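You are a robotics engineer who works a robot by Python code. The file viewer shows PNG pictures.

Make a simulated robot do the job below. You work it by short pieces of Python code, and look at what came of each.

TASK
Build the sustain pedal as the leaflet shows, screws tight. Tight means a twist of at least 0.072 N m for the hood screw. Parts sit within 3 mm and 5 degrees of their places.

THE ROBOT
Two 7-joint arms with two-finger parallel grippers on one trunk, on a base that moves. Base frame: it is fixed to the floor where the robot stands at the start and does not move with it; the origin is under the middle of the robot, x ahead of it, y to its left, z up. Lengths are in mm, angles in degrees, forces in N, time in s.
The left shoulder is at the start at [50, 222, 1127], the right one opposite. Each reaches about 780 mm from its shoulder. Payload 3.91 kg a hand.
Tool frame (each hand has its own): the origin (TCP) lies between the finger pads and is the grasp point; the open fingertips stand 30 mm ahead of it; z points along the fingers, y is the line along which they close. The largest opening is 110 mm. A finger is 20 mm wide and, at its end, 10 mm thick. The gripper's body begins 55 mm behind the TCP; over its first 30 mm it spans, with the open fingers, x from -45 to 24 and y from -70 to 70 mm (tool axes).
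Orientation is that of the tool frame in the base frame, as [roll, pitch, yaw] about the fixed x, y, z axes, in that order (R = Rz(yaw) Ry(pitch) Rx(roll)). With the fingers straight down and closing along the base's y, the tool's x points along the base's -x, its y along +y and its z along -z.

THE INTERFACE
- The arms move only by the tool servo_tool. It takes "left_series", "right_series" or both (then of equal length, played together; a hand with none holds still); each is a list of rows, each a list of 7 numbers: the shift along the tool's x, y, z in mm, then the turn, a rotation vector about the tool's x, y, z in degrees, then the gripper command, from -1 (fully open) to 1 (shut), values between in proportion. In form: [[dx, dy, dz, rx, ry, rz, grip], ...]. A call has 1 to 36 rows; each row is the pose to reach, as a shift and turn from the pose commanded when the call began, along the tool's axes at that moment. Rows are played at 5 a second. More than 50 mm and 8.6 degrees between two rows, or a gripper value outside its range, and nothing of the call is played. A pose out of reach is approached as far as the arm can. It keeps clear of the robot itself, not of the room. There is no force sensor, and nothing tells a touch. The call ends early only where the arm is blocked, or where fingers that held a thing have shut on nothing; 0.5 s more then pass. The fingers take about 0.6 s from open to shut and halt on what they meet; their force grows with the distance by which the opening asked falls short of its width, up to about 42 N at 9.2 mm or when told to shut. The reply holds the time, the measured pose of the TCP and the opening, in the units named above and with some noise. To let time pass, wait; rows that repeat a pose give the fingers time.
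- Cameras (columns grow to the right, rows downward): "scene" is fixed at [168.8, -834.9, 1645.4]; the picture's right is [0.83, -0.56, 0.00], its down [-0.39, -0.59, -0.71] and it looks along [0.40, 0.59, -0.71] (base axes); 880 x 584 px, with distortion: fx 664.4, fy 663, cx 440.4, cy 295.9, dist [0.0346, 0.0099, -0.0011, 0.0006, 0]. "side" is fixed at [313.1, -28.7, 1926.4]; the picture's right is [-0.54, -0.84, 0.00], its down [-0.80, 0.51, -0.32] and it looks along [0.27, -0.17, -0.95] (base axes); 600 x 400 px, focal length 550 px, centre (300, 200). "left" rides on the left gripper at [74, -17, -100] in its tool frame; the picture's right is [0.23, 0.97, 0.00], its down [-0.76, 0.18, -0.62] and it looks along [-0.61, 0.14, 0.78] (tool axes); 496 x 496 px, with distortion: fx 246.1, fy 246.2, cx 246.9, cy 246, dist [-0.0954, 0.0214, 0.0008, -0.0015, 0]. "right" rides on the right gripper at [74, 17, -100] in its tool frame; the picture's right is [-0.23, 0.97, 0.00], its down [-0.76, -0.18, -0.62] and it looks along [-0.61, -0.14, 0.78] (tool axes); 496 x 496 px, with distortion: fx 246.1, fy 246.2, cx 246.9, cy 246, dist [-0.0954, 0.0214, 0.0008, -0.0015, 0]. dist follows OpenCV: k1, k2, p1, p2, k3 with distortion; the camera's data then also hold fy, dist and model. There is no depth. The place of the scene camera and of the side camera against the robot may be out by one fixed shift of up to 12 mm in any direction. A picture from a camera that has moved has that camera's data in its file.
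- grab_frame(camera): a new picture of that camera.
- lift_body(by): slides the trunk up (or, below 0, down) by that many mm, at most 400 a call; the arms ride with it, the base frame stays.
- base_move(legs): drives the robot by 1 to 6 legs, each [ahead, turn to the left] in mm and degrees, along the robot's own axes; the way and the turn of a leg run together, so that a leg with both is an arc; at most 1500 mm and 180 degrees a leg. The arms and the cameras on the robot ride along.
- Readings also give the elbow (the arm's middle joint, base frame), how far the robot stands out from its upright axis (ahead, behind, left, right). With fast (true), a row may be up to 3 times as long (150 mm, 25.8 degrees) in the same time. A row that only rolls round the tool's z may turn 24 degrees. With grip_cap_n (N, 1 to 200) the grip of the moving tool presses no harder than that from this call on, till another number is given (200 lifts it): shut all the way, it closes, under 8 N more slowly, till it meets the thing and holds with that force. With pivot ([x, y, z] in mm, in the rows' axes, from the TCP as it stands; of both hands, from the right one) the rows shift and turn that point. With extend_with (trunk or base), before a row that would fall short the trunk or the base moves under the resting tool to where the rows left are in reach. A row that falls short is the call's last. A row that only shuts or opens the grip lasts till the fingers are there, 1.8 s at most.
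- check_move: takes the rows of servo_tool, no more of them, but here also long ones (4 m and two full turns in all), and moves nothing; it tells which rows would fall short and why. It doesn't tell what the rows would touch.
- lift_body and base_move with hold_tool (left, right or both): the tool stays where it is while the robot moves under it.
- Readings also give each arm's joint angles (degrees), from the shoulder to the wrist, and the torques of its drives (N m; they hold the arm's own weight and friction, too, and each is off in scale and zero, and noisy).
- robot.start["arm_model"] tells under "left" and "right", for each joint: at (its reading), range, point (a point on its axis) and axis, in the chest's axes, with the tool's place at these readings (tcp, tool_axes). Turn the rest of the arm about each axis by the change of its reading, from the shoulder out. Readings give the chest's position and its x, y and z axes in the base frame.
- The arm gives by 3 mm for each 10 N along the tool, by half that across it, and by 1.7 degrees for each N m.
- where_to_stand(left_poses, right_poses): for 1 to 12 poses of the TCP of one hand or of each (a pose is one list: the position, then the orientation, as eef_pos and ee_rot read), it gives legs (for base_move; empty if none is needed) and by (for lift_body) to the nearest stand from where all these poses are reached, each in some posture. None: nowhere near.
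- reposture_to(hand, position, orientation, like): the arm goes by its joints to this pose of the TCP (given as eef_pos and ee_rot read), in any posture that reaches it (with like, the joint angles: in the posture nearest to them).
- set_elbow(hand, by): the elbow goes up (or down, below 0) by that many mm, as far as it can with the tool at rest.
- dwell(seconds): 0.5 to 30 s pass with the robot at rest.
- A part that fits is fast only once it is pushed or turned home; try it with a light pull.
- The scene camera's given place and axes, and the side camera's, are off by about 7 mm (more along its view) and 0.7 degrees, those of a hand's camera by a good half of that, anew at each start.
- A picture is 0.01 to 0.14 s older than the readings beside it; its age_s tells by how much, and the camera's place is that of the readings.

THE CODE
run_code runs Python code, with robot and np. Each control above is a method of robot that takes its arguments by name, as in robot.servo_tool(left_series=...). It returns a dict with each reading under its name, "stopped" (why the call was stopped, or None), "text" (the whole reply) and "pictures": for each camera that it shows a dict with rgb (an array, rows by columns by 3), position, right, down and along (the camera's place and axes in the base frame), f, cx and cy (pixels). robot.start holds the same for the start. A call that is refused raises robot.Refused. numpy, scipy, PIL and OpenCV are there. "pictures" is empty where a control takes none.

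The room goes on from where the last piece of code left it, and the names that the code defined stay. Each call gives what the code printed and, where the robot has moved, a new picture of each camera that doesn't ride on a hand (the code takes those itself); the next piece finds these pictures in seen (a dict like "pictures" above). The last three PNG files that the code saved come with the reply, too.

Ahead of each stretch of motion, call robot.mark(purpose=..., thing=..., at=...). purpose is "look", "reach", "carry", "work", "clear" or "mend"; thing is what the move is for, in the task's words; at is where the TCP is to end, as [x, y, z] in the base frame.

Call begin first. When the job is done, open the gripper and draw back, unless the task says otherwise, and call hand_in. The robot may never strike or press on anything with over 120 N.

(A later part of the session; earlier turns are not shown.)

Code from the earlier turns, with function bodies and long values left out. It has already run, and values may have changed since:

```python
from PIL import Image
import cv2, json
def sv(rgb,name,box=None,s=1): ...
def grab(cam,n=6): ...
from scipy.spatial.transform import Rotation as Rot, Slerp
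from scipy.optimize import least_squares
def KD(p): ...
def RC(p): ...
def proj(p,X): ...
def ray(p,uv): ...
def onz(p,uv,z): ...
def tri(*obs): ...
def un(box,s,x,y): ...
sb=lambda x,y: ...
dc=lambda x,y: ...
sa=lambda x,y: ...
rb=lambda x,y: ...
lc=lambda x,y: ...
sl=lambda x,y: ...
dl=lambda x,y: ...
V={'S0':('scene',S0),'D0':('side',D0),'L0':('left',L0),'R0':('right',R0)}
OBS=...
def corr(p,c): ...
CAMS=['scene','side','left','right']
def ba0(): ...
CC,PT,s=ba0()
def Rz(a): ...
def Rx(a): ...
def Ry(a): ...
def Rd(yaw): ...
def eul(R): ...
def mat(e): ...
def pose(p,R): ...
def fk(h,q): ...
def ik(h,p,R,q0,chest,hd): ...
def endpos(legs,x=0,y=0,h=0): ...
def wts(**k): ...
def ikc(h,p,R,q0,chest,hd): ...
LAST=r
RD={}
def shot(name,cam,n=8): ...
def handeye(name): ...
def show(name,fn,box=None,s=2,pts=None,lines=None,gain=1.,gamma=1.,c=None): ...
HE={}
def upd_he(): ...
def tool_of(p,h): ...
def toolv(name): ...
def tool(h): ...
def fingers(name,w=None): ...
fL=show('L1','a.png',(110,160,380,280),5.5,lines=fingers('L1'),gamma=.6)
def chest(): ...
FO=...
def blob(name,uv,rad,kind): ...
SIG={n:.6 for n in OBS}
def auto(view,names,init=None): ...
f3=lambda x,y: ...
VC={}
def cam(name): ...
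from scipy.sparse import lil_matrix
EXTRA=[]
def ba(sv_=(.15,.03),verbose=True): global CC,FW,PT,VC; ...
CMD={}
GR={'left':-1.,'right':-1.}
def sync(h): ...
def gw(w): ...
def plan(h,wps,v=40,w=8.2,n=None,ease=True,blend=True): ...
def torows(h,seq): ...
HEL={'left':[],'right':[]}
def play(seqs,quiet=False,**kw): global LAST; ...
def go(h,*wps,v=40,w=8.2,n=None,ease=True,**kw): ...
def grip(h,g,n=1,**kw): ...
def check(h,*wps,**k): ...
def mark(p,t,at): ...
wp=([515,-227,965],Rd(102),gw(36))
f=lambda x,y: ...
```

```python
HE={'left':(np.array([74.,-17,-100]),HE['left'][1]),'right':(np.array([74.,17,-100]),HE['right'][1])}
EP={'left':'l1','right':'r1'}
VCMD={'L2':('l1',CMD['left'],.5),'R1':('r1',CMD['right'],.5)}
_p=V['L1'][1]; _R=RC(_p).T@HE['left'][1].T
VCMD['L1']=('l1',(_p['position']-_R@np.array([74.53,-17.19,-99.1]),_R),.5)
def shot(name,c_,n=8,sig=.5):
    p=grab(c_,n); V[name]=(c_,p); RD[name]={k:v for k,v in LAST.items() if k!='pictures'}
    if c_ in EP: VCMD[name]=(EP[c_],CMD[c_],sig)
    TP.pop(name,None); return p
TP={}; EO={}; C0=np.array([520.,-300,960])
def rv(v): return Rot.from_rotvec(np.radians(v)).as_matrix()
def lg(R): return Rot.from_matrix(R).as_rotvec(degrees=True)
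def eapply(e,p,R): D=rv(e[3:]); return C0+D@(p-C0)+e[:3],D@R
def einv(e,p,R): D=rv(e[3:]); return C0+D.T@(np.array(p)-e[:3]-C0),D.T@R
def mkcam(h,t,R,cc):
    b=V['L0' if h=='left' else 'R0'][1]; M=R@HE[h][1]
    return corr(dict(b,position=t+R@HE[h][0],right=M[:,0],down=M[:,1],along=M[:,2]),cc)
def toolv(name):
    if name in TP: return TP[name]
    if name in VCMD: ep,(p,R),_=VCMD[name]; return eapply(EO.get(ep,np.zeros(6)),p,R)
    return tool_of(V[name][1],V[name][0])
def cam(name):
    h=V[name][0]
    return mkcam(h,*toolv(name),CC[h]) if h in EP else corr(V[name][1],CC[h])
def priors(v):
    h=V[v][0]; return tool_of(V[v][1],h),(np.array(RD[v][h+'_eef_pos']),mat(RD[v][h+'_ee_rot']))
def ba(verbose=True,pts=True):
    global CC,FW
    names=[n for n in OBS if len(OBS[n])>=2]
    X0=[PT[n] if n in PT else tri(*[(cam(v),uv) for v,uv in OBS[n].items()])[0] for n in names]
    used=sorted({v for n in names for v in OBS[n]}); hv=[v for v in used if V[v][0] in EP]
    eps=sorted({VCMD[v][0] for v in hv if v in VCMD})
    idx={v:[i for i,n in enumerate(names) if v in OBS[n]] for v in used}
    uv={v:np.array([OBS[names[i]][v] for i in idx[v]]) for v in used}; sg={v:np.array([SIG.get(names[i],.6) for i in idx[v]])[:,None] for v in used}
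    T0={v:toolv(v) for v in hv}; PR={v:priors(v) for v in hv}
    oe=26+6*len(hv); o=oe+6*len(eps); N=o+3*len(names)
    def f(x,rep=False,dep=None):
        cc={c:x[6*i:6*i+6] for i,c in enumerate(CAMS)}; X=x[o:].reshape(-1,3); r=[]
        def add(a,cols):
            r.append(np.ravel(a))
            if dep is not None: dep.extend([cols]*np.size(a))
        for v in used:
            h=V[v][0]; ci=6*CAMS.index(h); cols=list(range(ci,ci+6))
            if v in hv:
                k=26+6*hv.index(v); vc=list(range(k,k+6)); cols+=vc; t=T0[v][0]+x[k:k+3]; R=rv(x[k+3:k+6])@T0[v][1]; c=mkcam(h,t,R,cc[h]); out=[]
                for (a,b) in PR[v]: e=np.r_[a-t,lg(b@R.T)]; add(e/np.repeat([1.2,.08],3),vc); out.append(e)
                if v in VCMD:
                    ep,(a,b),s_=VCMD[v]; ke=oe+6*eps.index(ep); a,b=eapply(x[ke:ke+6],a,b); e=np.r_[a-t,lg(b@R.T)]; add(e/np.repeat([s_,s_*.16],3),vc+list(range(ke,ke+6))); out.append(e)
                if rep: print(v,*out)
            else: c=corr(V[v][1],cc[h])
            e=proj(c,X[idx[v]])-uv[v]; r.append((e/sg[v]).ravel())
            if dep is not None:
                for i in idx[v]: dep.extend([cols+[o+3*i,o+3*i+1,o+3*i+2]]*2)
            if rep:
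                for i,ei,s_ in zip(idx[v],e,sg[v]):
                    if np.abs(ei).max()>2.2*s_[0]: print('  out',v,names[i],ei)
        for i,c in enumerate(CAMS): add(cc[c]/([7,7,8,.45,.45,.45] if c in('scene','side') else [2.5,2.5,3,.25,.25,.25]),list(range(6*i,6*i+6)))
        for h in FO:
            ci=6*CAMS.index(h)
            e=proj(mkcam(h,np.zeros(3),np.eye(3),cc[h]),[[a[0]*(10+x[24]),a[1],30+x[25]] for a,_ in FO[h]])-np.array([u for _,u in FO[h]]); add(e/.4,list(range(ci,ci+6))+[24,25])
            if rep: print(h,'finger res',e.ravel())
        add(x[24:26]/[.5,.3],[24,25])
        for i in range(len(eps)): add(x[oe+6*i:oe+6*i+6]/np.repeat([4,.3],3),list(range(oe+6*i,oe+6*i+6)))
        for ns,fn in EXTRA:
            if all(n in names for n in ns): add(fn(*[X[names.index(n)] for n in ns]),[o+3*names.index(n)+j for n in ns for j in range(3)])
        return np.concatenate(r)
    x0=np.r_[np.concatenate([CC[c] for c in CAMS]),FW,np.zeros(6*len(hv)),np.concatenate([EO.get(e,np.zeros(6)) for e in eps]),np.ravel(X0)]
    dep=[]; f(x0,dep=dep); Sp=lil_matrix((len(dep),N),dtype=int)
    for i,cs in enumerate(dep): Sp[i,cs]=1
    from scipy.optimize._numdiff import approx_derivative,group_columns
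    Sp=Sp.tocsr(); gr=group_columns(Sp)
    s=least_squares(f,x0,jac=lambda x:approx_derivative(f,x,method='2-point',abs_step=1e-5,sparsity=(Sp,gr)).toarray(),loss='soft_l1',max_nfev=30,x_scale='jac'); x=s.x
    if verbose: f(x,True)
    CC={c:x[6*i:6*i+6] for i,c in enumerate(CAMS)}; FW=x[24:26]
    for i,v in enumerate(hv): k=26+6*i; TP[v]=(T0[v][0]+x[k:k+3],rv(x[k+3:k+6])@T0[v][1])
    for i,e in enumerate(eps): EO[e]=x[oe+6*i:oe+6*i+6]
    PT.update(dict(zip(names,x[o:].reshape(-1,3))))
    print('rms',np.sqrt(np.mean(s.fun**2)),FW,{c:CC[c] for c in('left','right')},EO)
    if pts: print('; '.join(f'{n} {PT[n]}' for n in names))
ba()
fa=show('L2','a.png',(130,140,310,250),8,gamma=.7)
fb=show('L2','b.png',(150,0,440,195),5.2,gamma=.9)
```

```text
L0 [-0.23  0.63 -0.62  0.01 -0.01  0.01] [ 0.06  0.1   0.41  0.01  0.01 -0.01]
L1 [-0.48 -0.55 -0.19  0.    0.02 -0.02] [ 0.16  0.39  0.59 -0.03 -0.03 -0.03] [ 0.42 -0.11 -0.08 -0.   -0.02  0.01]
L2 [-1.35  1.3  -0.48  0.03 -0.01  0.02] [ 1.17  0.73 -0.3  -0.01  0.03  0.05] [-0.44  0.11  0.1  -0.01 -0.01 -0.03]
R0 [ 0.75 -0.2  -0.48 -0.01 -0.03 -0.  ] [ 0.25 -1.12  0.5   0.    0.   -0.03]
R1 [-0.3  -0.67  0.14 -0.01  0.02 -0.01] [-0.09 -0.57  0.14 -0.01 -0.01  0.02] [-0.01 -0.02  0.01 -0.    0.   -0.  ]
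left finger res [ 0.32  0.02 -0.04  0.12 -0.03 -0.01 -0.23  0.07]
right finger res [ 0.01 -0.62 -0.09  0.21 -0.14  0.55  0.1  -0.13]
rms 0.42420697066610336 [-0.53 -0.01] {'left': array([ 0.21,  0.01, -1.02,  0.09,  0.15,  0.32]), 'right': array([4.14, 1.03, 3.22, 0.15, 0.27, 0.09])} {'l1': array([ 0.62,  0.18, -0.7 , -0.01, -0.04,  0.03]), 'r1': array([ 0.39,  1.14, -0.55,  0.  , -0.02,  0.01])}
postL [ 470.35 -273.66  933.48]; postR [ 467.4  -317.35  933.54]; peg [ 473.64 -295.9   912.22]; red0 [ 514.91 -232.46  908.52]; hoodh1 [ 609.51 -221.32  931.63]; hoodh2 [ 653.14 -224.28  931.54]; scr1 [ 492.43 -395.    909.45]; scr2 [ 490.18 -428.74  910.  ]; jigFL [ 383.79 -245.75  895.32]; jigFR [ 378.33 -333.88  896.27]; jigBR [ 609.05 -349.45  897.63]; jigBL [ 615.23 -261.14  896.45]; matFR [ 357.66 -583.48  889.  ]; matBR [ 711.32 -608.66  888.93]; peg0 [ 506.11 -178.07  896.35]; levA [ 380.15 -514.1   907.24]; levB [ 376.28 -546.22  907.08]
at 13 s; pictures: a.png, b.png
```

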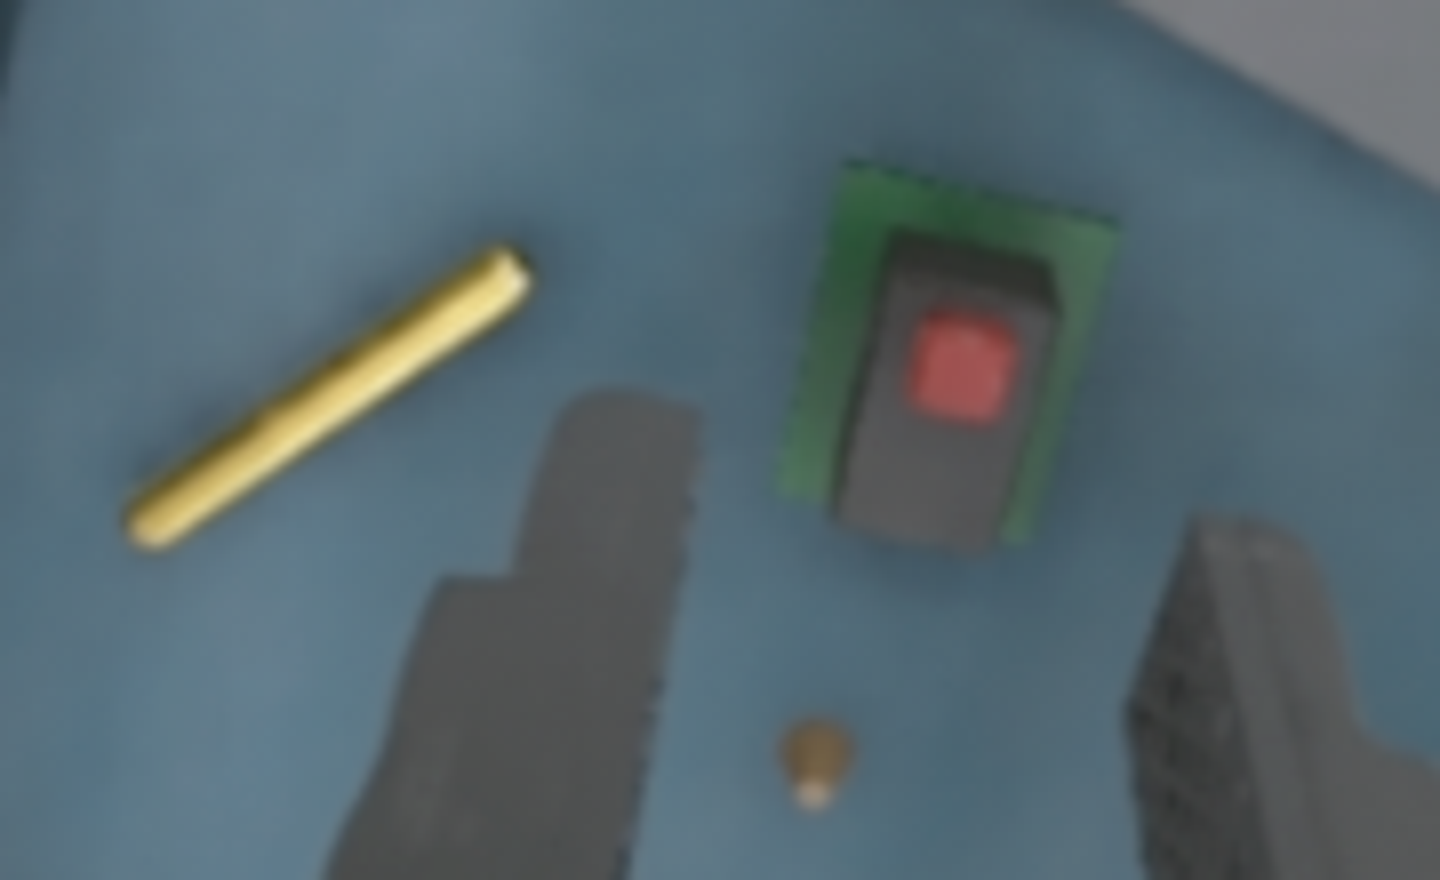

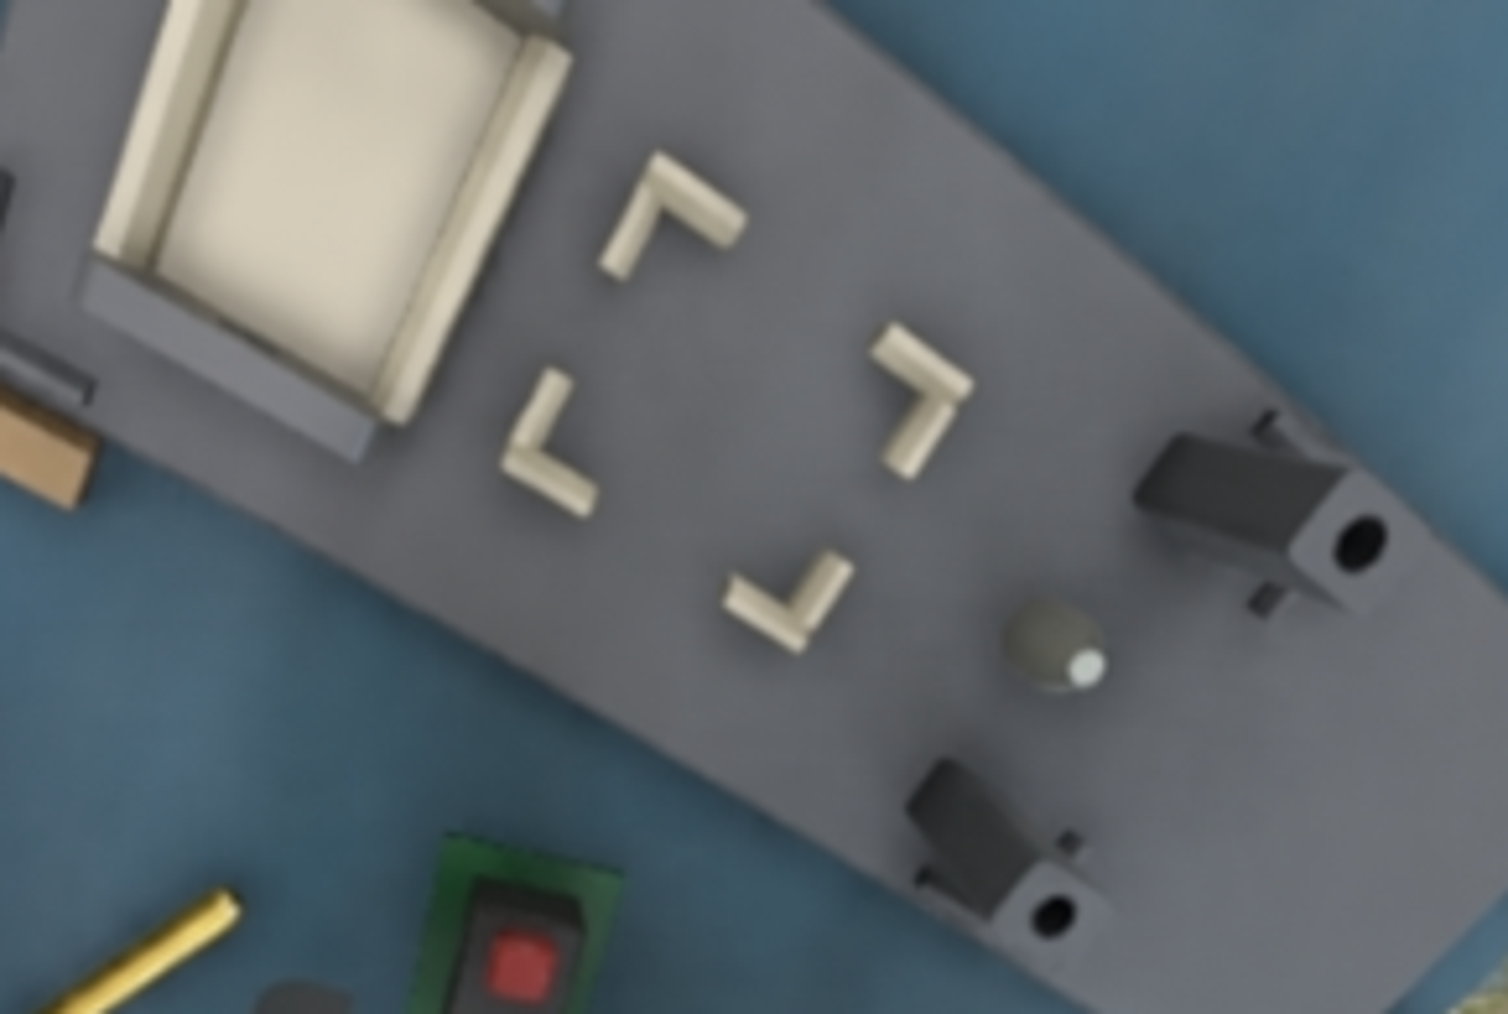

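```python
def addobs(view,f,sig=None,**k):
    for n,u in k.items():
        OBS.setdefault(n,{})[view]=f(*u)
        if sig or n not in SIG: SIG[n]=sig or .6
addobs('L2',fb,pkBR=(657,150),pkBL=(501,463),pkFL=(800,654),pkFR=(974,386),peg=(1086,667),chLF=(357,463),chLB=(80,302))
addobs('S0',sb,pkFL=(623,263),pkBL=(778,191),pkBR=(853,285),pkFR=(700,355),chLF=(813,95),chLB=(931,49))
addobs('D0',dc,pkBL=(513,404),pkBR=(619,349),pkFR=(692,467),pkFL=(590,530))
addobs('R0',rb,pkFR=(732,465),pkFL=(809,457),pkBL=(813,528),pkBR=(741,535))
addobs('L1',fL,pkFR=(497,42),pkFL=(593,90),pkBL=(543,189),pkBR=(451,146))
addobs('L2',fa,pcb1=(845,164),pcb2=(1121,225),pcb3=(1027,547),pcb4=(776,490))
addobs('S0',sb,pcb1=(632,125),pcb2=(550,180),pcb3=(455,112))
addobs('D0',dc,pcb1=(401,535),pcb2=(470,592),pcb3=(387,676),pcb4=(320,610))
del OBS['peg0']; del PT['peg0']
EXTRA=[(('postL','postR'),lambda a,b:(a[2]-b[2])/.05),(('hoodh1','hoodh2'),lambda a,b:(a[2]-b[2])/.05),(('chLF','chLB'),lambda a,b:(a[2]-b[2])/.05)]
lev4=lambda *p:np.diff([a[2] for a in p])/.08
EXTRA+=[(('pkBR','pkBL','pkFL','pkFR'),lev4),(('jigBR','jigBL','jigFL','jigFR'),lev4),(('pcb1','pcb2','pcb3','pcb4'),lev4)]
ba()
sw=np.array([PT['pcb%d'%i] for i in (1,2,3,4)]); d=sw[0]+sw[1]-sw[2]-sw[3]; e=sw[0]-sw[1]+sw[3]-sw[2]
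print(sw.mean(0),np.degrees(np.arctan2(d[1],d[0])),np.degrees(np.arctan2(e[1],e[0])),np.linalg.norm(d)/2,np.linalg.norm(e)/2)
for z in (902,904,906): print(z,[onz(cam('L2'),fa(*u),z) for u in [(884,262),(1060,305),(993,558),(835,520)]])
pk=np.array([PT[n] for n in ('pkBR','pkBL','pkFL','pkFR')]); print(pk.mean(0))
```

```text
L0 [-0.19  0.64 -0.66  0.01 -0.01  0.01] [ 0.09  0.11  0.38  0.01  0.02 -0.01]
L1 [-0.46 -0.57 -0.17  0.    0.02 -0.02] [ 0.17  0.38  0.61 -0.03 -0.03 -0.03] [ 0.4  -0.08 -0.08 -0.   -0.02  0.01]
L2 [-1.29  1.2  -0.46  0.03 -0.02  0.02] [ 1.24  0.64 -0.28 -0.01  0.03  0.05] [-0.42  0.07  0.1  -0.01 -0.01 -0.03]
R0 [ 0.69 -0.19 -0.51 -0.01 -0.03 -0.  ] [ 0.2  -1.11  0.47  0.    0.   -0.03]
R1 [-0.31 -0.64  0.15 -0.01  0.02 -0.01] [-0.1  -0.53  0.16 -0.01 -0.02  0.02] [-0.01 -0.02  0.01 -0.    0.   -0.  ]
left finger res [ 0.32  0.02 -0.04  0.12 -0.02 -0.01 -0.22  0.07]
right finger res [ 0.02 -0.58 -0.09  0.26 -0.15  0.51  0.11 -0.16]
rms 0.45684256790189387 [-0.53 -0.01] {'left': array([ 0.15,  0.03, -1.  ,  0.1 ,  0.17,  0.33]), 'right': array([4.09, 1.15, 3.24, 0.19, 0.29, 0.11])} {'l1': array([ 0.58,  0.23, -0.72, -0.  , -0.04,  0.03]), 'r1': array([ 0.4 ,  1.11, -0.57,  0.01, -0.02,  0.01])}
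postL [ 470.27 -273.55  933.45]; postR [ 467.29 -317.26  933.45]; peg [ 473.62 -295.8   912.02]; red0 [ 514.82 -232.34  908.45]; hoodh1 [ 609.47 -221.17  931.49]; hoodh2 [ 653.05 -224.18  931.49]; scr1 [ 492.3 -394.9  909.3]; scr2 [ 490.05 -428.64  909.82]; jigFL [ 383.5  -245.92  896.31]; jigFR [ 378.18 -333.73  896.31]; jigBR [ 609.42 -349.18  896.31]; jigBL [ 615.18 -261.02  896.31]; matFR [ 357.45 -583.36  888.73]; matBR [ 711.11 -608.59  888.27]; levA [ 379.97 -513.99  907.  ]; levB [ 376.09 -546.12  906.84]; pkBR [ 539.66 -316.67  901.54]; pkBL [ 541.9  -283.91  901.54]; pkFL [ 500.89 -281.06  901.54]; pkFR [ 498.77 -313.92  901.54]; chLF [ 555.2  -279.93  923.52]; chLB [ 583.33 -282.05  923.52]; pcb1 [ 529.56 -239.3   892.1 ]; pcb2 [ 504.69 -244.7   892.1 ]; pcb3 [ 497.53 -211.64  892.1 ]; pcb4 [ 522.86 -206.83  892.11]
[ 513.66 -225.62  892.1 ] -78.05786618473117 11.498069537290343 33.489920465750444 25.609582786532354
902 [array([ 524.15, -236.2 ,  902.  ]), array([ 508.64, -239.1 ,  902.  ]), array([ 502.85, -213.84,  902.  ]), array([ 518.03, -211.3 ,  902.  ])]
904 [array([ 524.44, -236.94,  904.  ]), array([ 509.12, -239.81,  904.  ]), array([ 503.41, -214.85,  904.  ]), array([ 518.4 , -212.34,  904.  ])]
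906 [array([ 524.74, -237.67,  906.  ]), array([ 509.6 , -240.51,  906.  ]), array([ 503.96, -215.86,  906.  ]), array([ 518.77, -213.38,  906.  ])]
[ 520.31 -298.89  901.54]
at 13 s; pictures: none, as the robot has not moved
```

```python
def T(h,p,R,g=None):
    a,b=einv(EO.get(EP[h],np.zeros(6)),p,R); return (a,b,g)
def here(h): return eapply(EO.get(EP[h],np.zeros(6)),*CMD[h])
go('left',T('left',[513.6,-225.6,927.5],Rd(101.8),gw(26)),v=20)
shot('L3','left')
grip('left',1.,grip_cap_n=25)
shot('L4','left',sig=.8)
show('L3','a.png',(0,0,496,330),3,pts=list(PT.values()),lines=fingers('L3'))
fa=show('L4','b.png',(170,150,330,270),8,gamma=.7,lines=fingers('L4'))
```

```text
left t 14.2 pos [ 511.96 -225.3   929.28] err [-1.08  0.53  1.05] rot err [ 0.07 -0.04  0.17] w 25.8 
   q [103.2, 0.9, -111.2, 73.1, 109.3, -74.6, 156.8] tau [20.23, 0.83, 4.14, -1.22, -0.17, -0.03, 0.03]
left t 15.1 pos [ 511.99 -225.4   929.27] err [-1.04  0.43  1.04] rot err [ 0.07 -0.07  0.18] w 15.0 
   q [103.2, 0.9, -111.2, 73.1, 109.2, -74.6, 156.9] tau [20.06, 0.91, 4.06, -1.28, -0.2, -0.1, 0.0]
Traceback (most recent call last):
  File "code19", line 9, in <module>
    show('L3','a.png',(0,0,496,330),3,pts=list(PT.values()),lines=fingers('L3'))
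    ~~~~^^^^^^^^^^^^^^^^^^^^^^^^^^^^^^^^^^^^^^^^^^^^^^^^^^^^^^^^^^^^^^^^^^^^^^^^
  File "code11", line 20, in show
    for u in T(pts): cv2.circle(im,(int(round(u[0]*16)),int(round(u[1]*16))),2*16,(255,0,255),-1,cv2.LINE_AA,4)
                     ~~~~~~~~~~^^^^^^^^^^^^^^^^^^^^^^^^^^^^^^^^^^^^^^^^^^^^^^^^^^^^^^^^^^^^^^^^^^^^^^^^^^^^^^^^
cv2.error: OpenCV(4.12.0) :-1: error: (-5:Bad argument) in function 'circle'
> Overload resolution failed:
>  - Can't parse 'center'. Sequence item with index 0 has a wrong type
>  - Can't parse 'center'. Sequence item with index 0 has a wrong type
at 15 s; pictures: scene, side
```

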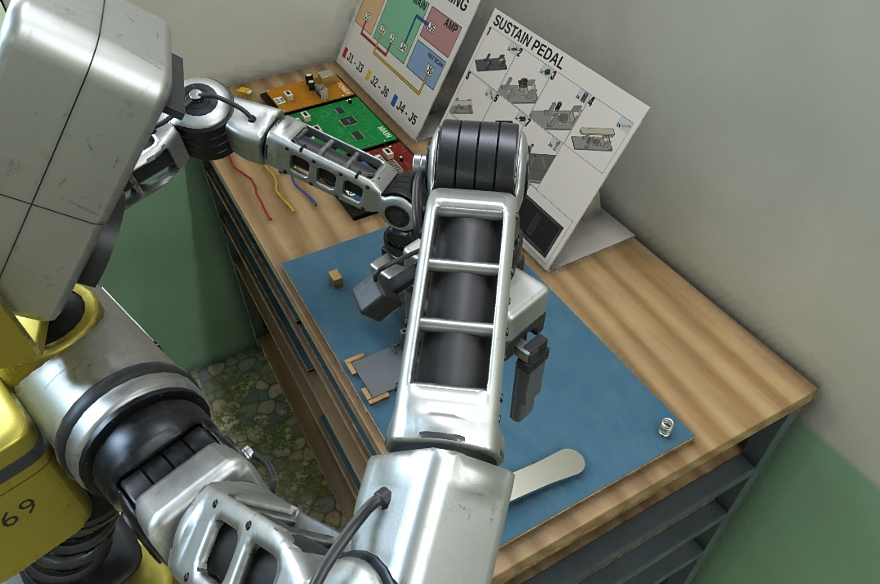

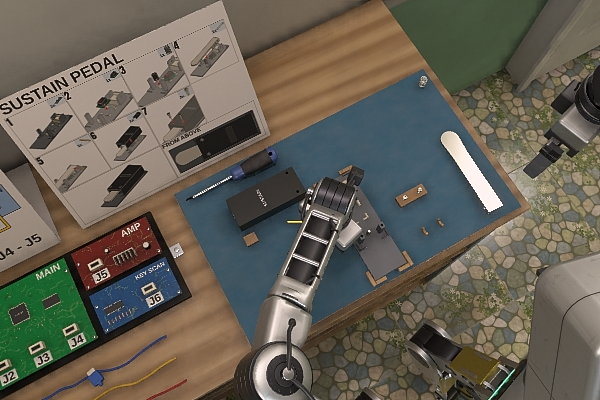

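```python
def show(name,fn,box=None,s=2,pts=None,lines=None,gain=1.,gamma=1.,c=None):
    p=V[name][1]; c=c or cam(name); rgb=p['rgb']
    if box is None: box=(0,0,rgb.shape[1],rgb.shape[0])
    box=tuple(int(b) for b in box)
    rgb=np.clip(255*(rgb/255.*gain)**gamma,0,255).astype(np.uint8)
    im=Image.fromarray(rgb).crop(box); im=np.array(im.resize((int(round(im.width*s)),int(round(im.height*s))),Image.BICUBIC))
    Tt=lambda X:np.clip((proj(c,X)-box[:2]+.5)*s-.5,-2e4,2e4)
    if pts is not None:
        for u in Tt(pts): cv2.circle(im,(int(round(u[0]*16)),int(round(u[1]*16))),2*16,(255,0,255),-1,cv2.LINE_AA,4)
    for l in (lines or []):
        l=np.array(l,float); l=np.vstack([np.linspace(a,b,6) for a,b in zip(l[:-1],l[1:])])
        cv2.polylines(im,[np.round(Tt(l)*16).astype(np.int32)],False,(255,60,255),1,cv2.LINE_AA,4)
    Image.fromarray(im).save(fn)
    return lambda x,y: un(box,s,x,y)
fb=show('L3','a.png',(0,0,496,330),3,pts=list(PT.values()),lines=fingers('L3'))
fa=show('L4','b.png',(170,150,330,270),8,gamma=.7,lines=fingers('L4'))
```

```text
at 15 s; pictures: a.png, b.png
```

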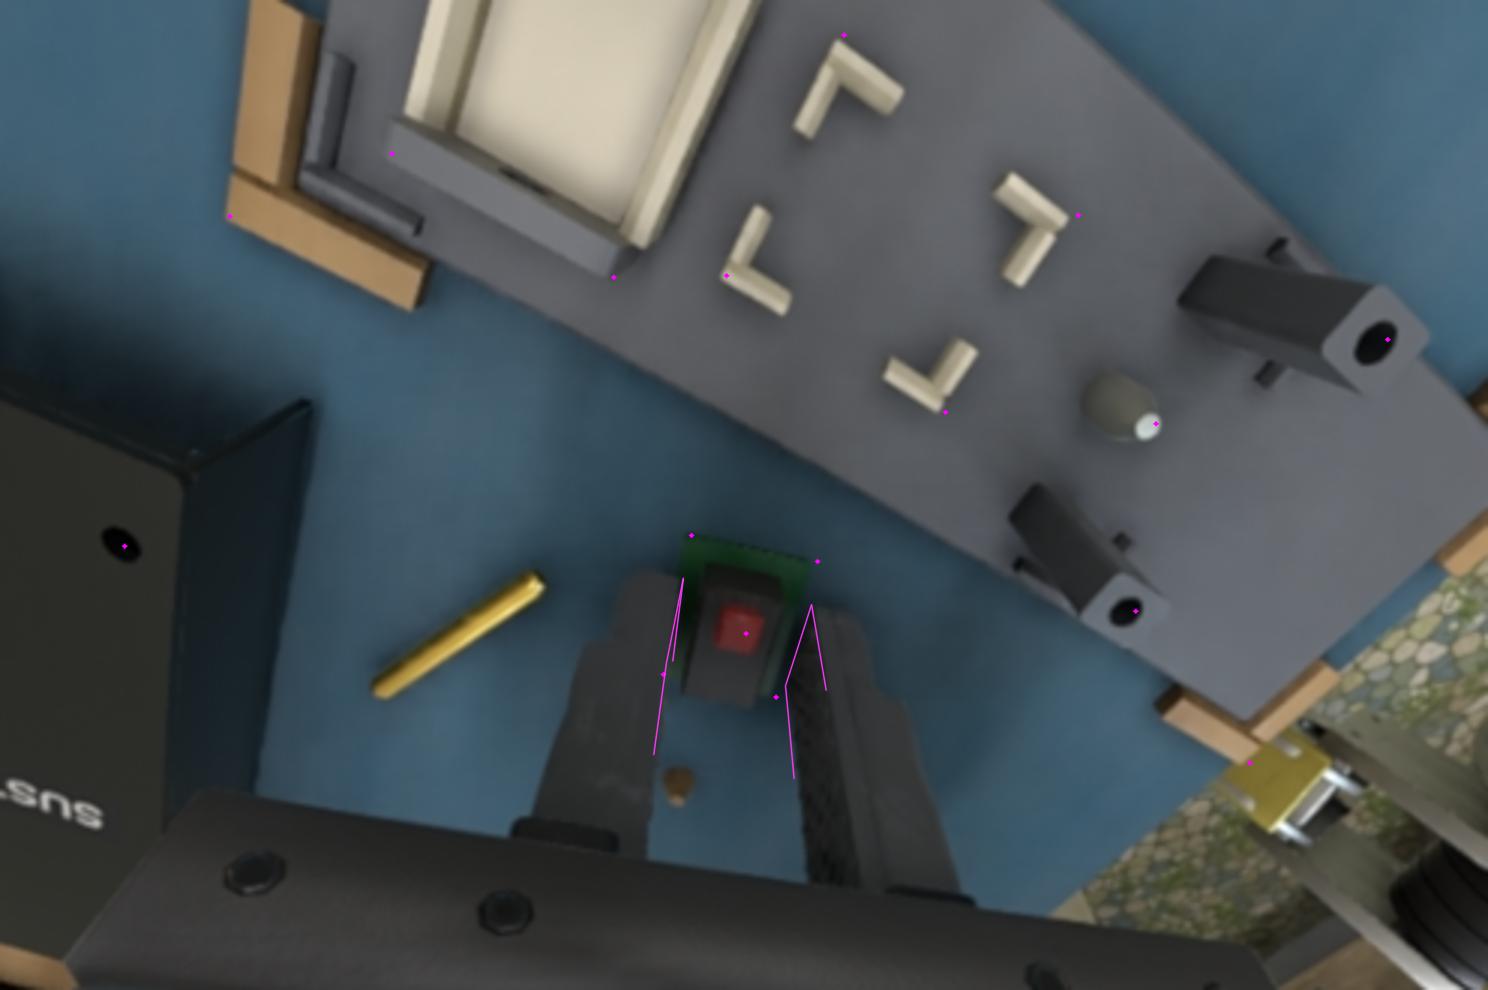

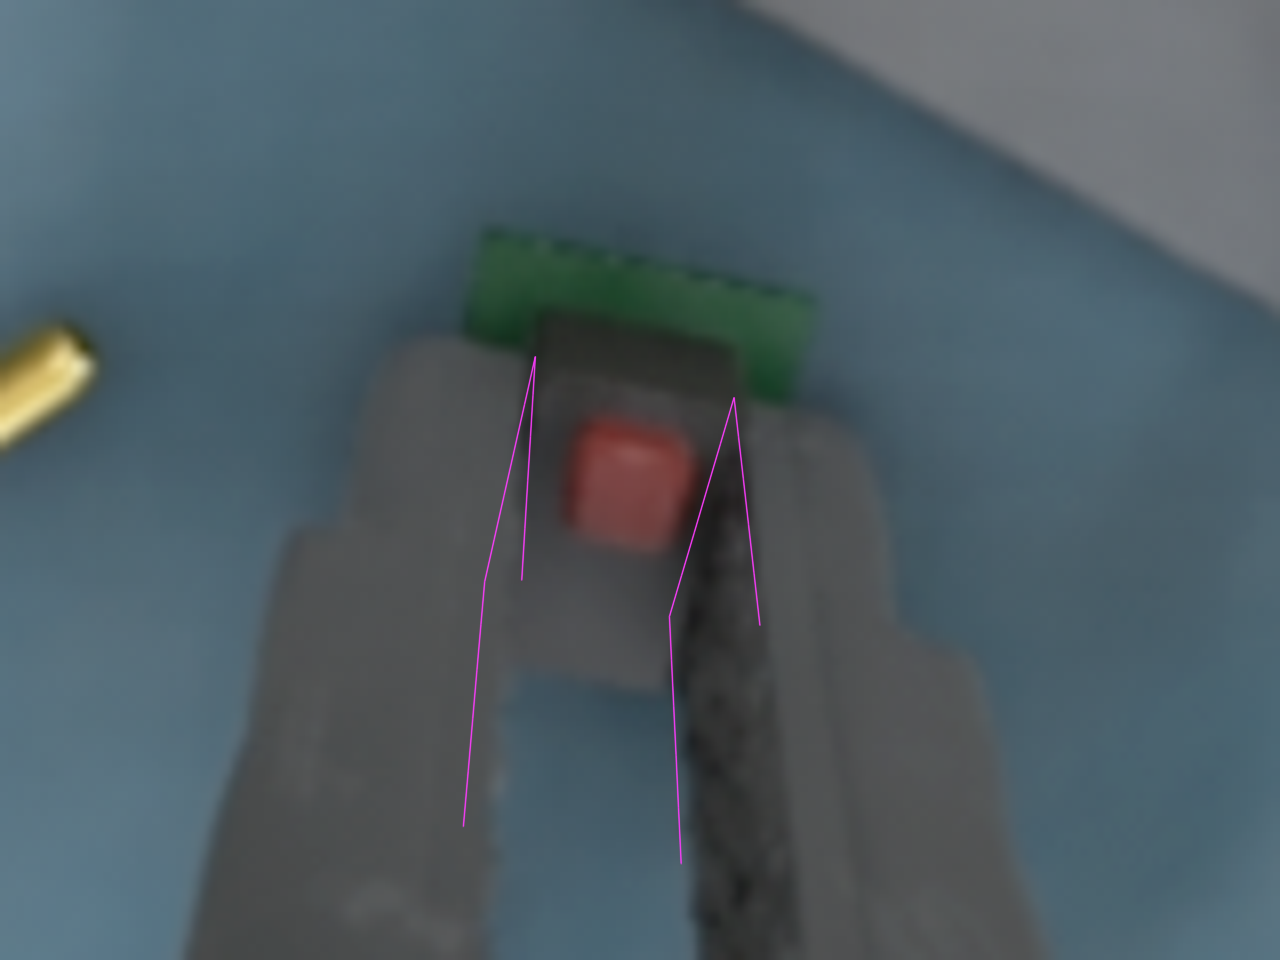

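```python
addobs('L3',fb,postL=(1126,611),postR=(1375,343),hoodh1=(121,544),peg=(1148,427),jigBL=(225,217),chLB=(384,153),chLF=(603,280),pkBR=(838,38),pkBL=(720,276),pkFL=(938,413),pkFR=(1070,218),pcb1=(684,536),pcb2=(811,562),red0=(740,632))
auto('L3',['postL','postR','hoodh1'])
for v in VCMD: VCMD[v]=VCMD[v][:2]+(.8,)
SIG['peg']=.5
ba()
def tcam(h): return mkcam(h,np.zeros(3),np.eye(3),CC[h])
tc=tcam('left'); zt=TP['L3'][0][2]-PT['pcb1'][2]
a,b=onz(tc,fa(483,232),zt),onz(tc,fa(817,301),zt); print(zt,a,b,np.linalg.norm(a-b))
pk=np.mean([PT[n] for n in ('pkBR','pkBL','pkFL','pkFR')],0); print(pk)
mark('carry','switch',[pk[0],pk[1],934])
go('left',T('left',[514,-230,975],Rd(85)),T('left',[518,-270,982],Rd(30)),T('left',[pk[0],pk[1],975],Rd(-3.9)),T('left',[pk[0],pk[1],946],Rd(-3.9)),v=25)
shot('L5','left',sig=.8)
fb=show('L5','a.png',(0,0,496,330),3,pts=list(PT.values()))
```

```text
L3 postL [-0.1  0.2]; L3 postR [ 0.1 -0. ]; L3 hoodh1 [-0.1 -0. ]; 
L0 [-0.03  0.42 -0.58  0.01 -0.02  0.  ] [ 0.25 -0.11  0.46  0.    0.01 -0.01]
L1 [-0.21 -0.62 -0.37 -0.    0.02 -0.02] [ 0.42  0.32  0.41 -0.03 -0.04 -0.03] [ 0.34 -0.27 -0.05  0.01 -0.01  0.05]
L2 [-1.55  0.91 -0.41  0.02 -0.03  0.01] [ 0.98  0.34 -0.23 -0.01  0.01  0.04] [-1.06 -0.18  0.37  0.   -0.02  0.01]
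L3 [-0.92  0.75  1.27 -0.01 -0.   -0.05] [ 0.13  0.34 -0.91  0.02  0.02  0.11] [ 0.34  0.49 -0.28 -0.06  0.01 -0.15]
R0 [ 0.74 -0.34 -0.53 -0.01 -0.03 -0.01] [ 0.24 -1.26  0.46  0.    0.   -0.03]
R1 [-0.36 -0.61  0.17 -0.01  0.02 -0.  ] [-0.15 -0.5   0.18 -0.01 -0.02  0.02] [-0.02 -0.04  0.02 -0.    0.   -0.  ]
left finger res [ 0.3   0.02 -0.06  0.12 -0.04 -0.01 -0.25  0.06]
right finger res [ 0.01 -0.59 -0.09  0.26 -0.14  0.51  0.1  -0.16]
rms 0.4644279880272041 [-0.53 -0.01] {'left': array([ 0.11, -0.09, -1.02,  0.05,  0.19,  0.33]), 'right': array([4.02, 1.16, 3.23, 0.2 , 0.31, 0.11])} {'l1': array([ 0.25,  0.28, -0.51,  0.01, -0.03,  0.07]), 'r1': array([ 0.44,  1.04, -0.59,  0.  , -0.02,  0.  ])}
postL [ 470.42 -273.24  933.18]; postR [ 467.43 -317.01  933.18]; peg [ 473.69 -295.44  911.96]; red0 [ 514.98 -232.01  908.13]; hoodh1 [ 609.79 -220.76  931.17]; hoodh2 [ 653.42 -223.77  931.17]; scr1 [ 492.49 -394.69  908.98]; scr2 [ 490.24 -428.46  909.47]; jigFL [ 383.55 -245.59  896.04]; jigFR [ 378.26 -333.46  896.04]; jigBR [ 609.7  -348.91  896.05]; jigBL [ 615.51 -260.56  896.04]; matFR [ 357.53 -583.31  888.34]; matBR [ 711.54 -608.54  887.84]; levA [ 380.05 -513.9   906.67]; levB [ 376.17 -546.05  906.51]; pkBR [ 539.8  -316.42  901.28]; pkBL [ 542.14 -283.64  901.27]; pkFL [ 501.08 -280.75  901.27]; pkFR [ 498.94 -313.6   901.27]; chLF [ 555.64 -279.46  923.64]; chLB [ 583.67 -281.86  923.64]; pcb1 [ 529.87 -238.73  891.89]; pcb2 [ 504.84 -244.24  891.89]; pcb3 [ 497.69 -211.24  891.89]; pcb4 [ 523.05 -206.42  891.89]
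36.12505313218685 [ 15.99 -12.77  36.13] [16.19 12.69 36.13] 25.45945916097215
[ 520.49 -298.6   901.27]
left t 18.8 pos [ 520.06 -300.33  944.43] err [-0.16 -1.44 -2.09] rot err [0.29 0.07 0.27] w 15.0 
   q [98.4, -11.7, -101.8, 58.3, 104.2, -83.3, 52.3] tau [20.71, 0.51, 3.35, -1.18, -0.1, 0.08, -0.04]
at 19 s; pictures: scene, side, a.png
```

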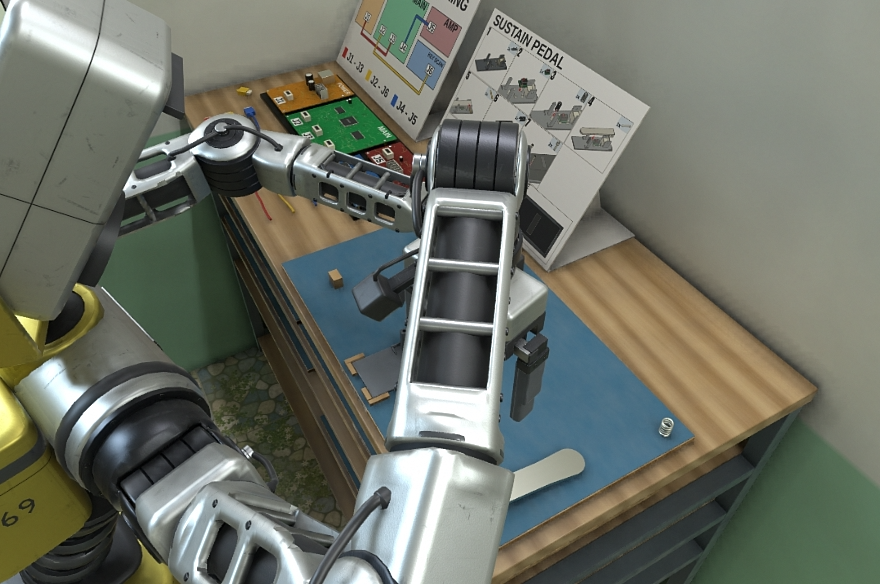

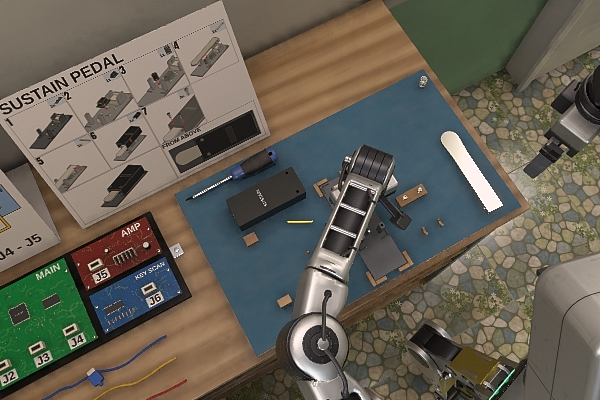

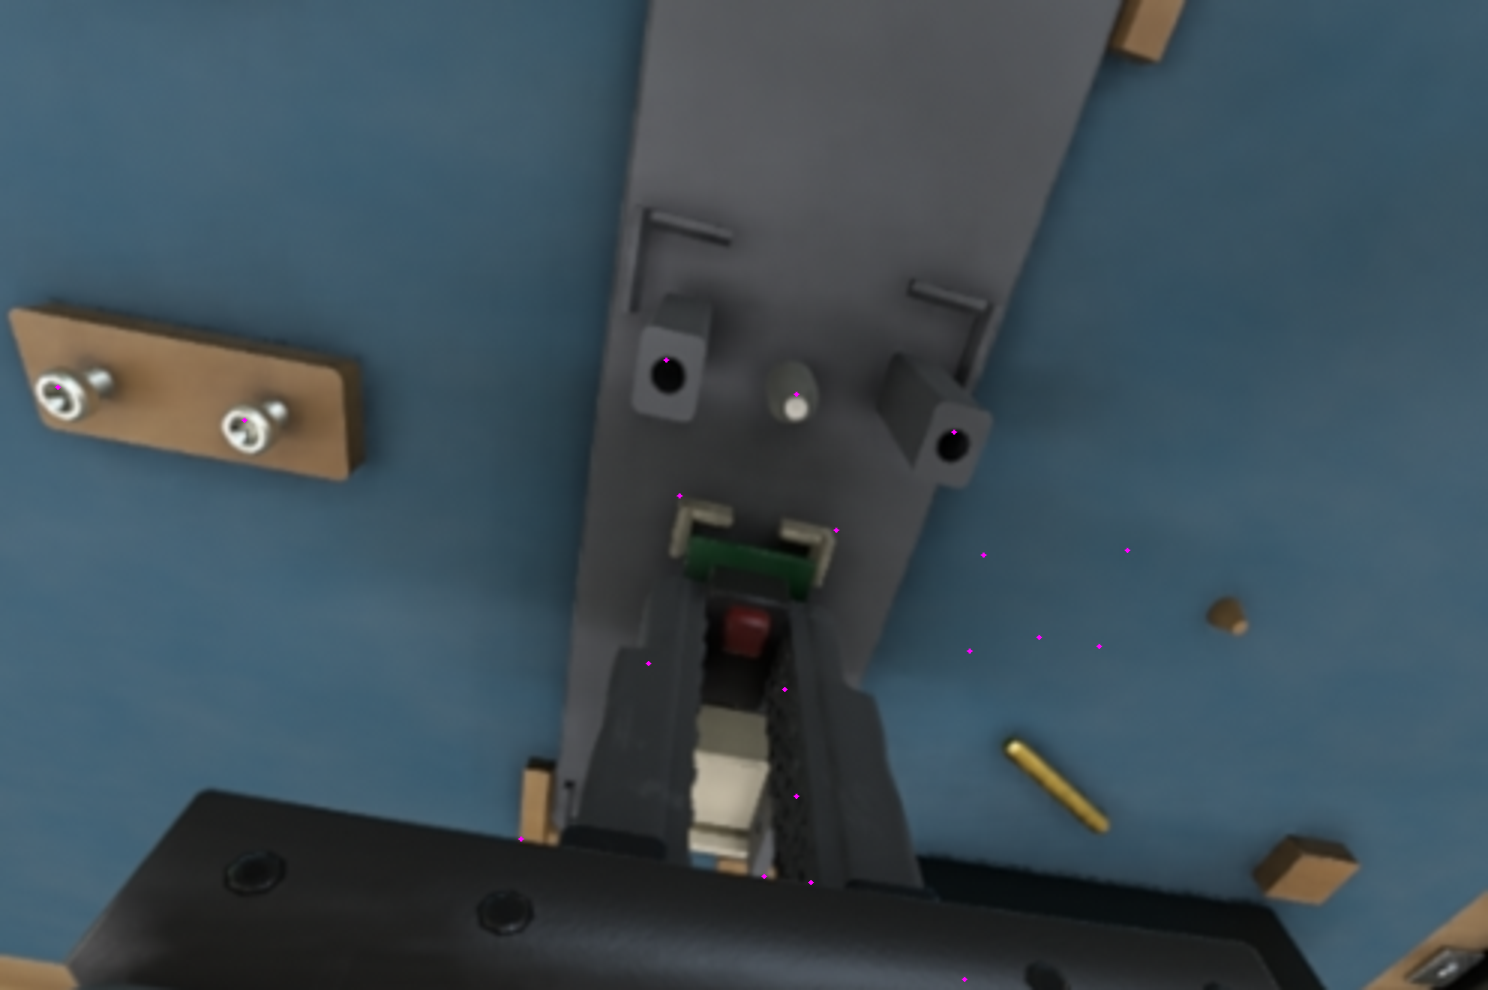

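```python
fa=show('L5','a.png',(195,95,345,225),9,gamma=.65)
fc=show('L5','b.png',(0,95,130,170),10,gamma=1.2)
```

```text
at 19 s; pictures: a.png, b.png
```

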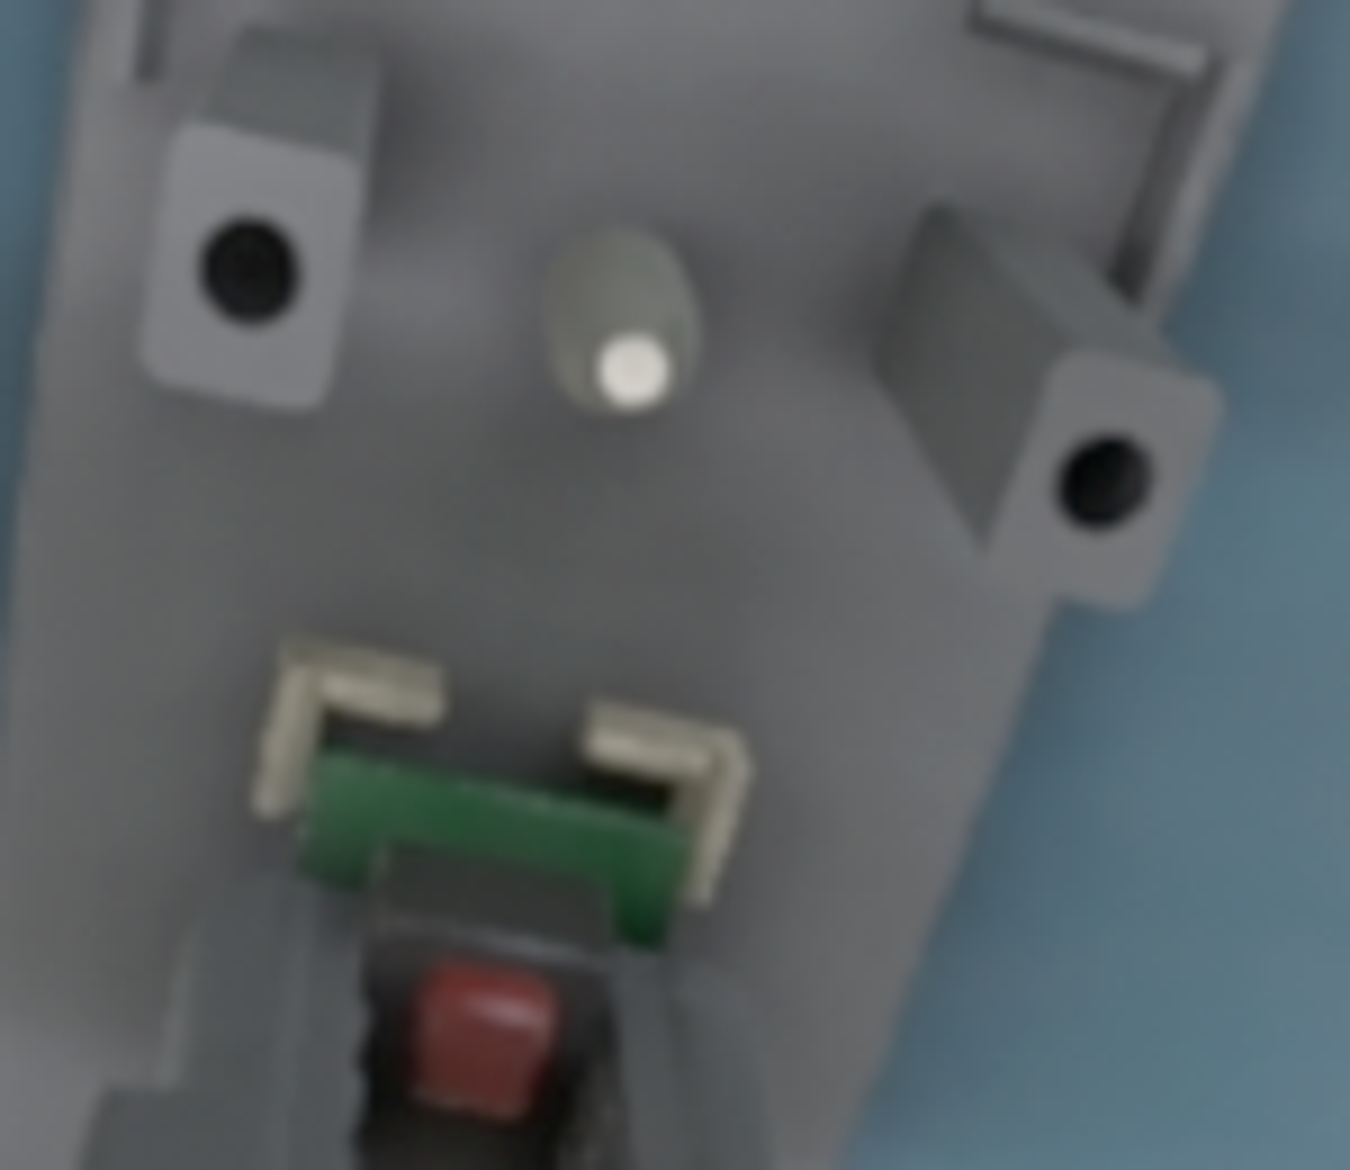

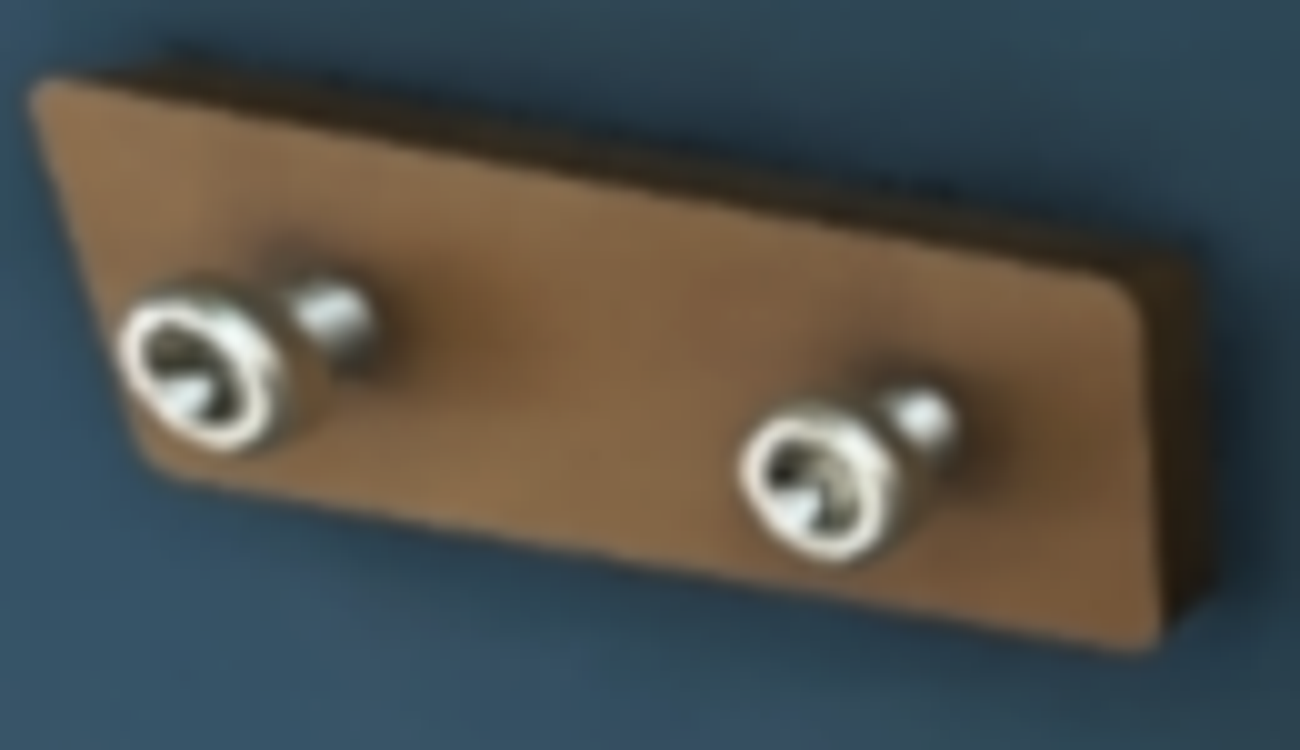

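```python
addobs('L5',fa,postR=(250,270),postL=(1105,482),peg=(634,372),pkFR=(281,662),pkFL=(753,757))
addobs('L5',fc,scr2=(195,375),scr1=(812,490))
auto('L5',['postL','postR'])
SIG['peg']=.4
ba()
t,R=TP['L5']; tc=tcam('left'); zt=TP['L3'][0][2]-PT['pcb1'][2]
a,b=onz(tc,fa(321,748),zt),onz(tc,fa(695,828),zt); print(zt,a,b,np.linalg.norm(a-b))
pk=np.mean([PT[n] for n in ('pkBR','pkBL','pkFL','pkFR')],0)
def setB():
    global BO,BR_,BY
    BO=(PT['postL']+PT['postR'])/2; d=PT['postL']-PT['postR']; BY=np.degrees(np.arctan2(d[1],d[0]))-90; BR_=Rz(BY); BO=BO*[1,1,0]
setB()
toB=lambda X:(np.array(X,float)-BO)@BR_
frB=lambda X:np.array(X,float)@BR_.T+BO
print(BY,{n:toB(PT[n]) for n in ('peg','pkBR','pkBL','pkFL','pkFR','chLF','chLB','jigFL','jigBL','jigBR','jigFR')})
print('pocket',toB(pk),'pcb',toB(t+R@a),toB(t+R@b),'tcp',toB(t),lg(R@Rd(BY).T))
```

```text
L5 postL [-0.3 -0. ]; L5 postR [-0.1  0.1]; 
L0 [-0.12  0.4  -0.39  0.01 -0.02  0.  ] [ 0.16 -0.13  0.65  0.    0.01 -0.01]
L1 [-0.4  -0.37 -0.16 -0.01  0.02 -0.03] [ 0.24  0.58  0.62 -0.04 -0.04 -0.04] [ 0.2  -0.56 -0.19  0.04  0.02  0.07]
L2 [-1.92  1.15 -0.06  0.01 -0.03  0.01] [ 0.61  0.58  0.13 -0.02  0.01  0.04] [-1.55 -0.28  0.33  0.03  0.01  0.03]
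L3 [-1.29  0.95  1.65 -0.02 -0.   -0.06] [-0.24  0.55 -0.54  0.01  0.02  0.1 ] [-0.18  0.39 -0.3  -0.03  0.04 -0.13]
L5 [ 0.96 -0.98 -0.92  0.05 -0.03  0.08] [ 1.6  -0.65 -1.85 -0.02  0.06 -0.02] [ 1.28  0.43  0.21 -0.19 -0.1  -0.09]
R0 [ 0.65 -0.29 -0.48 -0.01 -0.03 -0.01] [ 0.15 -1.21  0.5   0.    0.   -0.04]
R1 [-0.49 -0.44  0.16 -0.    0.02 -0.  ] [-0.28 -0.34  0.16 -0.01 -0.01  0.02] [-0.02 -0.03  0.02 -0.    0.   -0.  ]
left finger res [ 0.46  0.06  0.08  0.16 -0.14  0.05 -0.36  0.12]
right finger res [-0.01 -0.67 -0.08  0.22 -0.13  0.47  0.12 -0.13]
rms 0.5029872653029456 [-0.51 -0.01] {'left': array([ 0.2 , -0.17, -1.25,  0.02,  0.16,  0.29]), 'right': array([4.17, 1.06, 3.25, 0.15, 0.26, 0.09])} {'l1': array([ 0.16, -0.05, -0.96,  0.05,  0.  ,  0.1 ]), 'r1': array([ 0.57,  0.88, -0.57,  0.  , -0.02,  0.  ])}
postL [ 470.82 -273.62  932.89]; postR [ 467.9  -317.36  932.9 ]; peg [ 474.32 -295.78  911.97]; red0 [ 515.41 -232.33  907.89]; hoodh1 [ 610.24 -221.04  930.95]; hoodh2 [ 653.92 -224.03  930.95]; scr1 [ 492.9  -395.26  909.25]; scr2 [ 490.54 -428.93  909.53]; jigFL [ 383.92 -245.99  895.78]; jigFR [ 378.64 -333.87  895.78]; jigBR [ 610.25 -349.27  895.79]; jigBL [ 615.98 -260.84  895.79]; matFR [ 357.91 -583.85  888.35]; matBR [ 712.06 -608.98  887.88]; levA [ 380.44 -514.37  906.58]; levB [ 376.56 -546.54  906.43]; pkBR [ 540.25 -316.76  900.82]; pkBL [ 542.59 -283.94  900.82]; pkFL [ 501.38 -281.04  900.81]; pkFR [ 499.37 -313.99  900.82]; chLF [ 556.07 -279.79  923.42]; chLB [ 584.11 -282.19  923.42]; pcb1 [ 530.31 -239.03  891.65]; pcb2 [ 505.27 -244.55  891.65]; pcb3 [ 498.12 -211.54  891.65]; pcb4 [ 523.47 -206.69  891.66]
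35.98592328209122 [ 16.69 -12.75  35.99] [16.73 12.59 35.99] 25.337776703900854
-3.8211716266971933 {'peg': array([  4.97,   0.04, 911.97]), 'pkBR': array([ 72.15, -16.5 , 900.82]), 'pkBL': array([ 72.3 ,  16.41, 900.82]), 'pkFL': array([ 30.98,  16.55, 900.81]), 'pkFR': array([ 31.17, -16.46, 900.82]), 'chLF': array([ 85.47,  21.44, 923.42]), 'chLB': array([113.6 ,  20.92, 923.42]), 'jigFL': array([-88.55,  43.69, 895.78]), 'jigBL': array([143.99,  44.35, 895.79]), 'jigBR': array([144.15, -44.28, 895.79]), 'jigFR': array([-87.96, -44.34, 895.78])}
pocket [ 51.65  -0.   900.82] pcb [ 33.11 -13.15 909.36] [ 33.06  12.18 909.45] tcp [ 49.89  -0.53 945.35] [0.23 0.13 0.04]
at 19 s; pictures: none, as the robot has not moved
```

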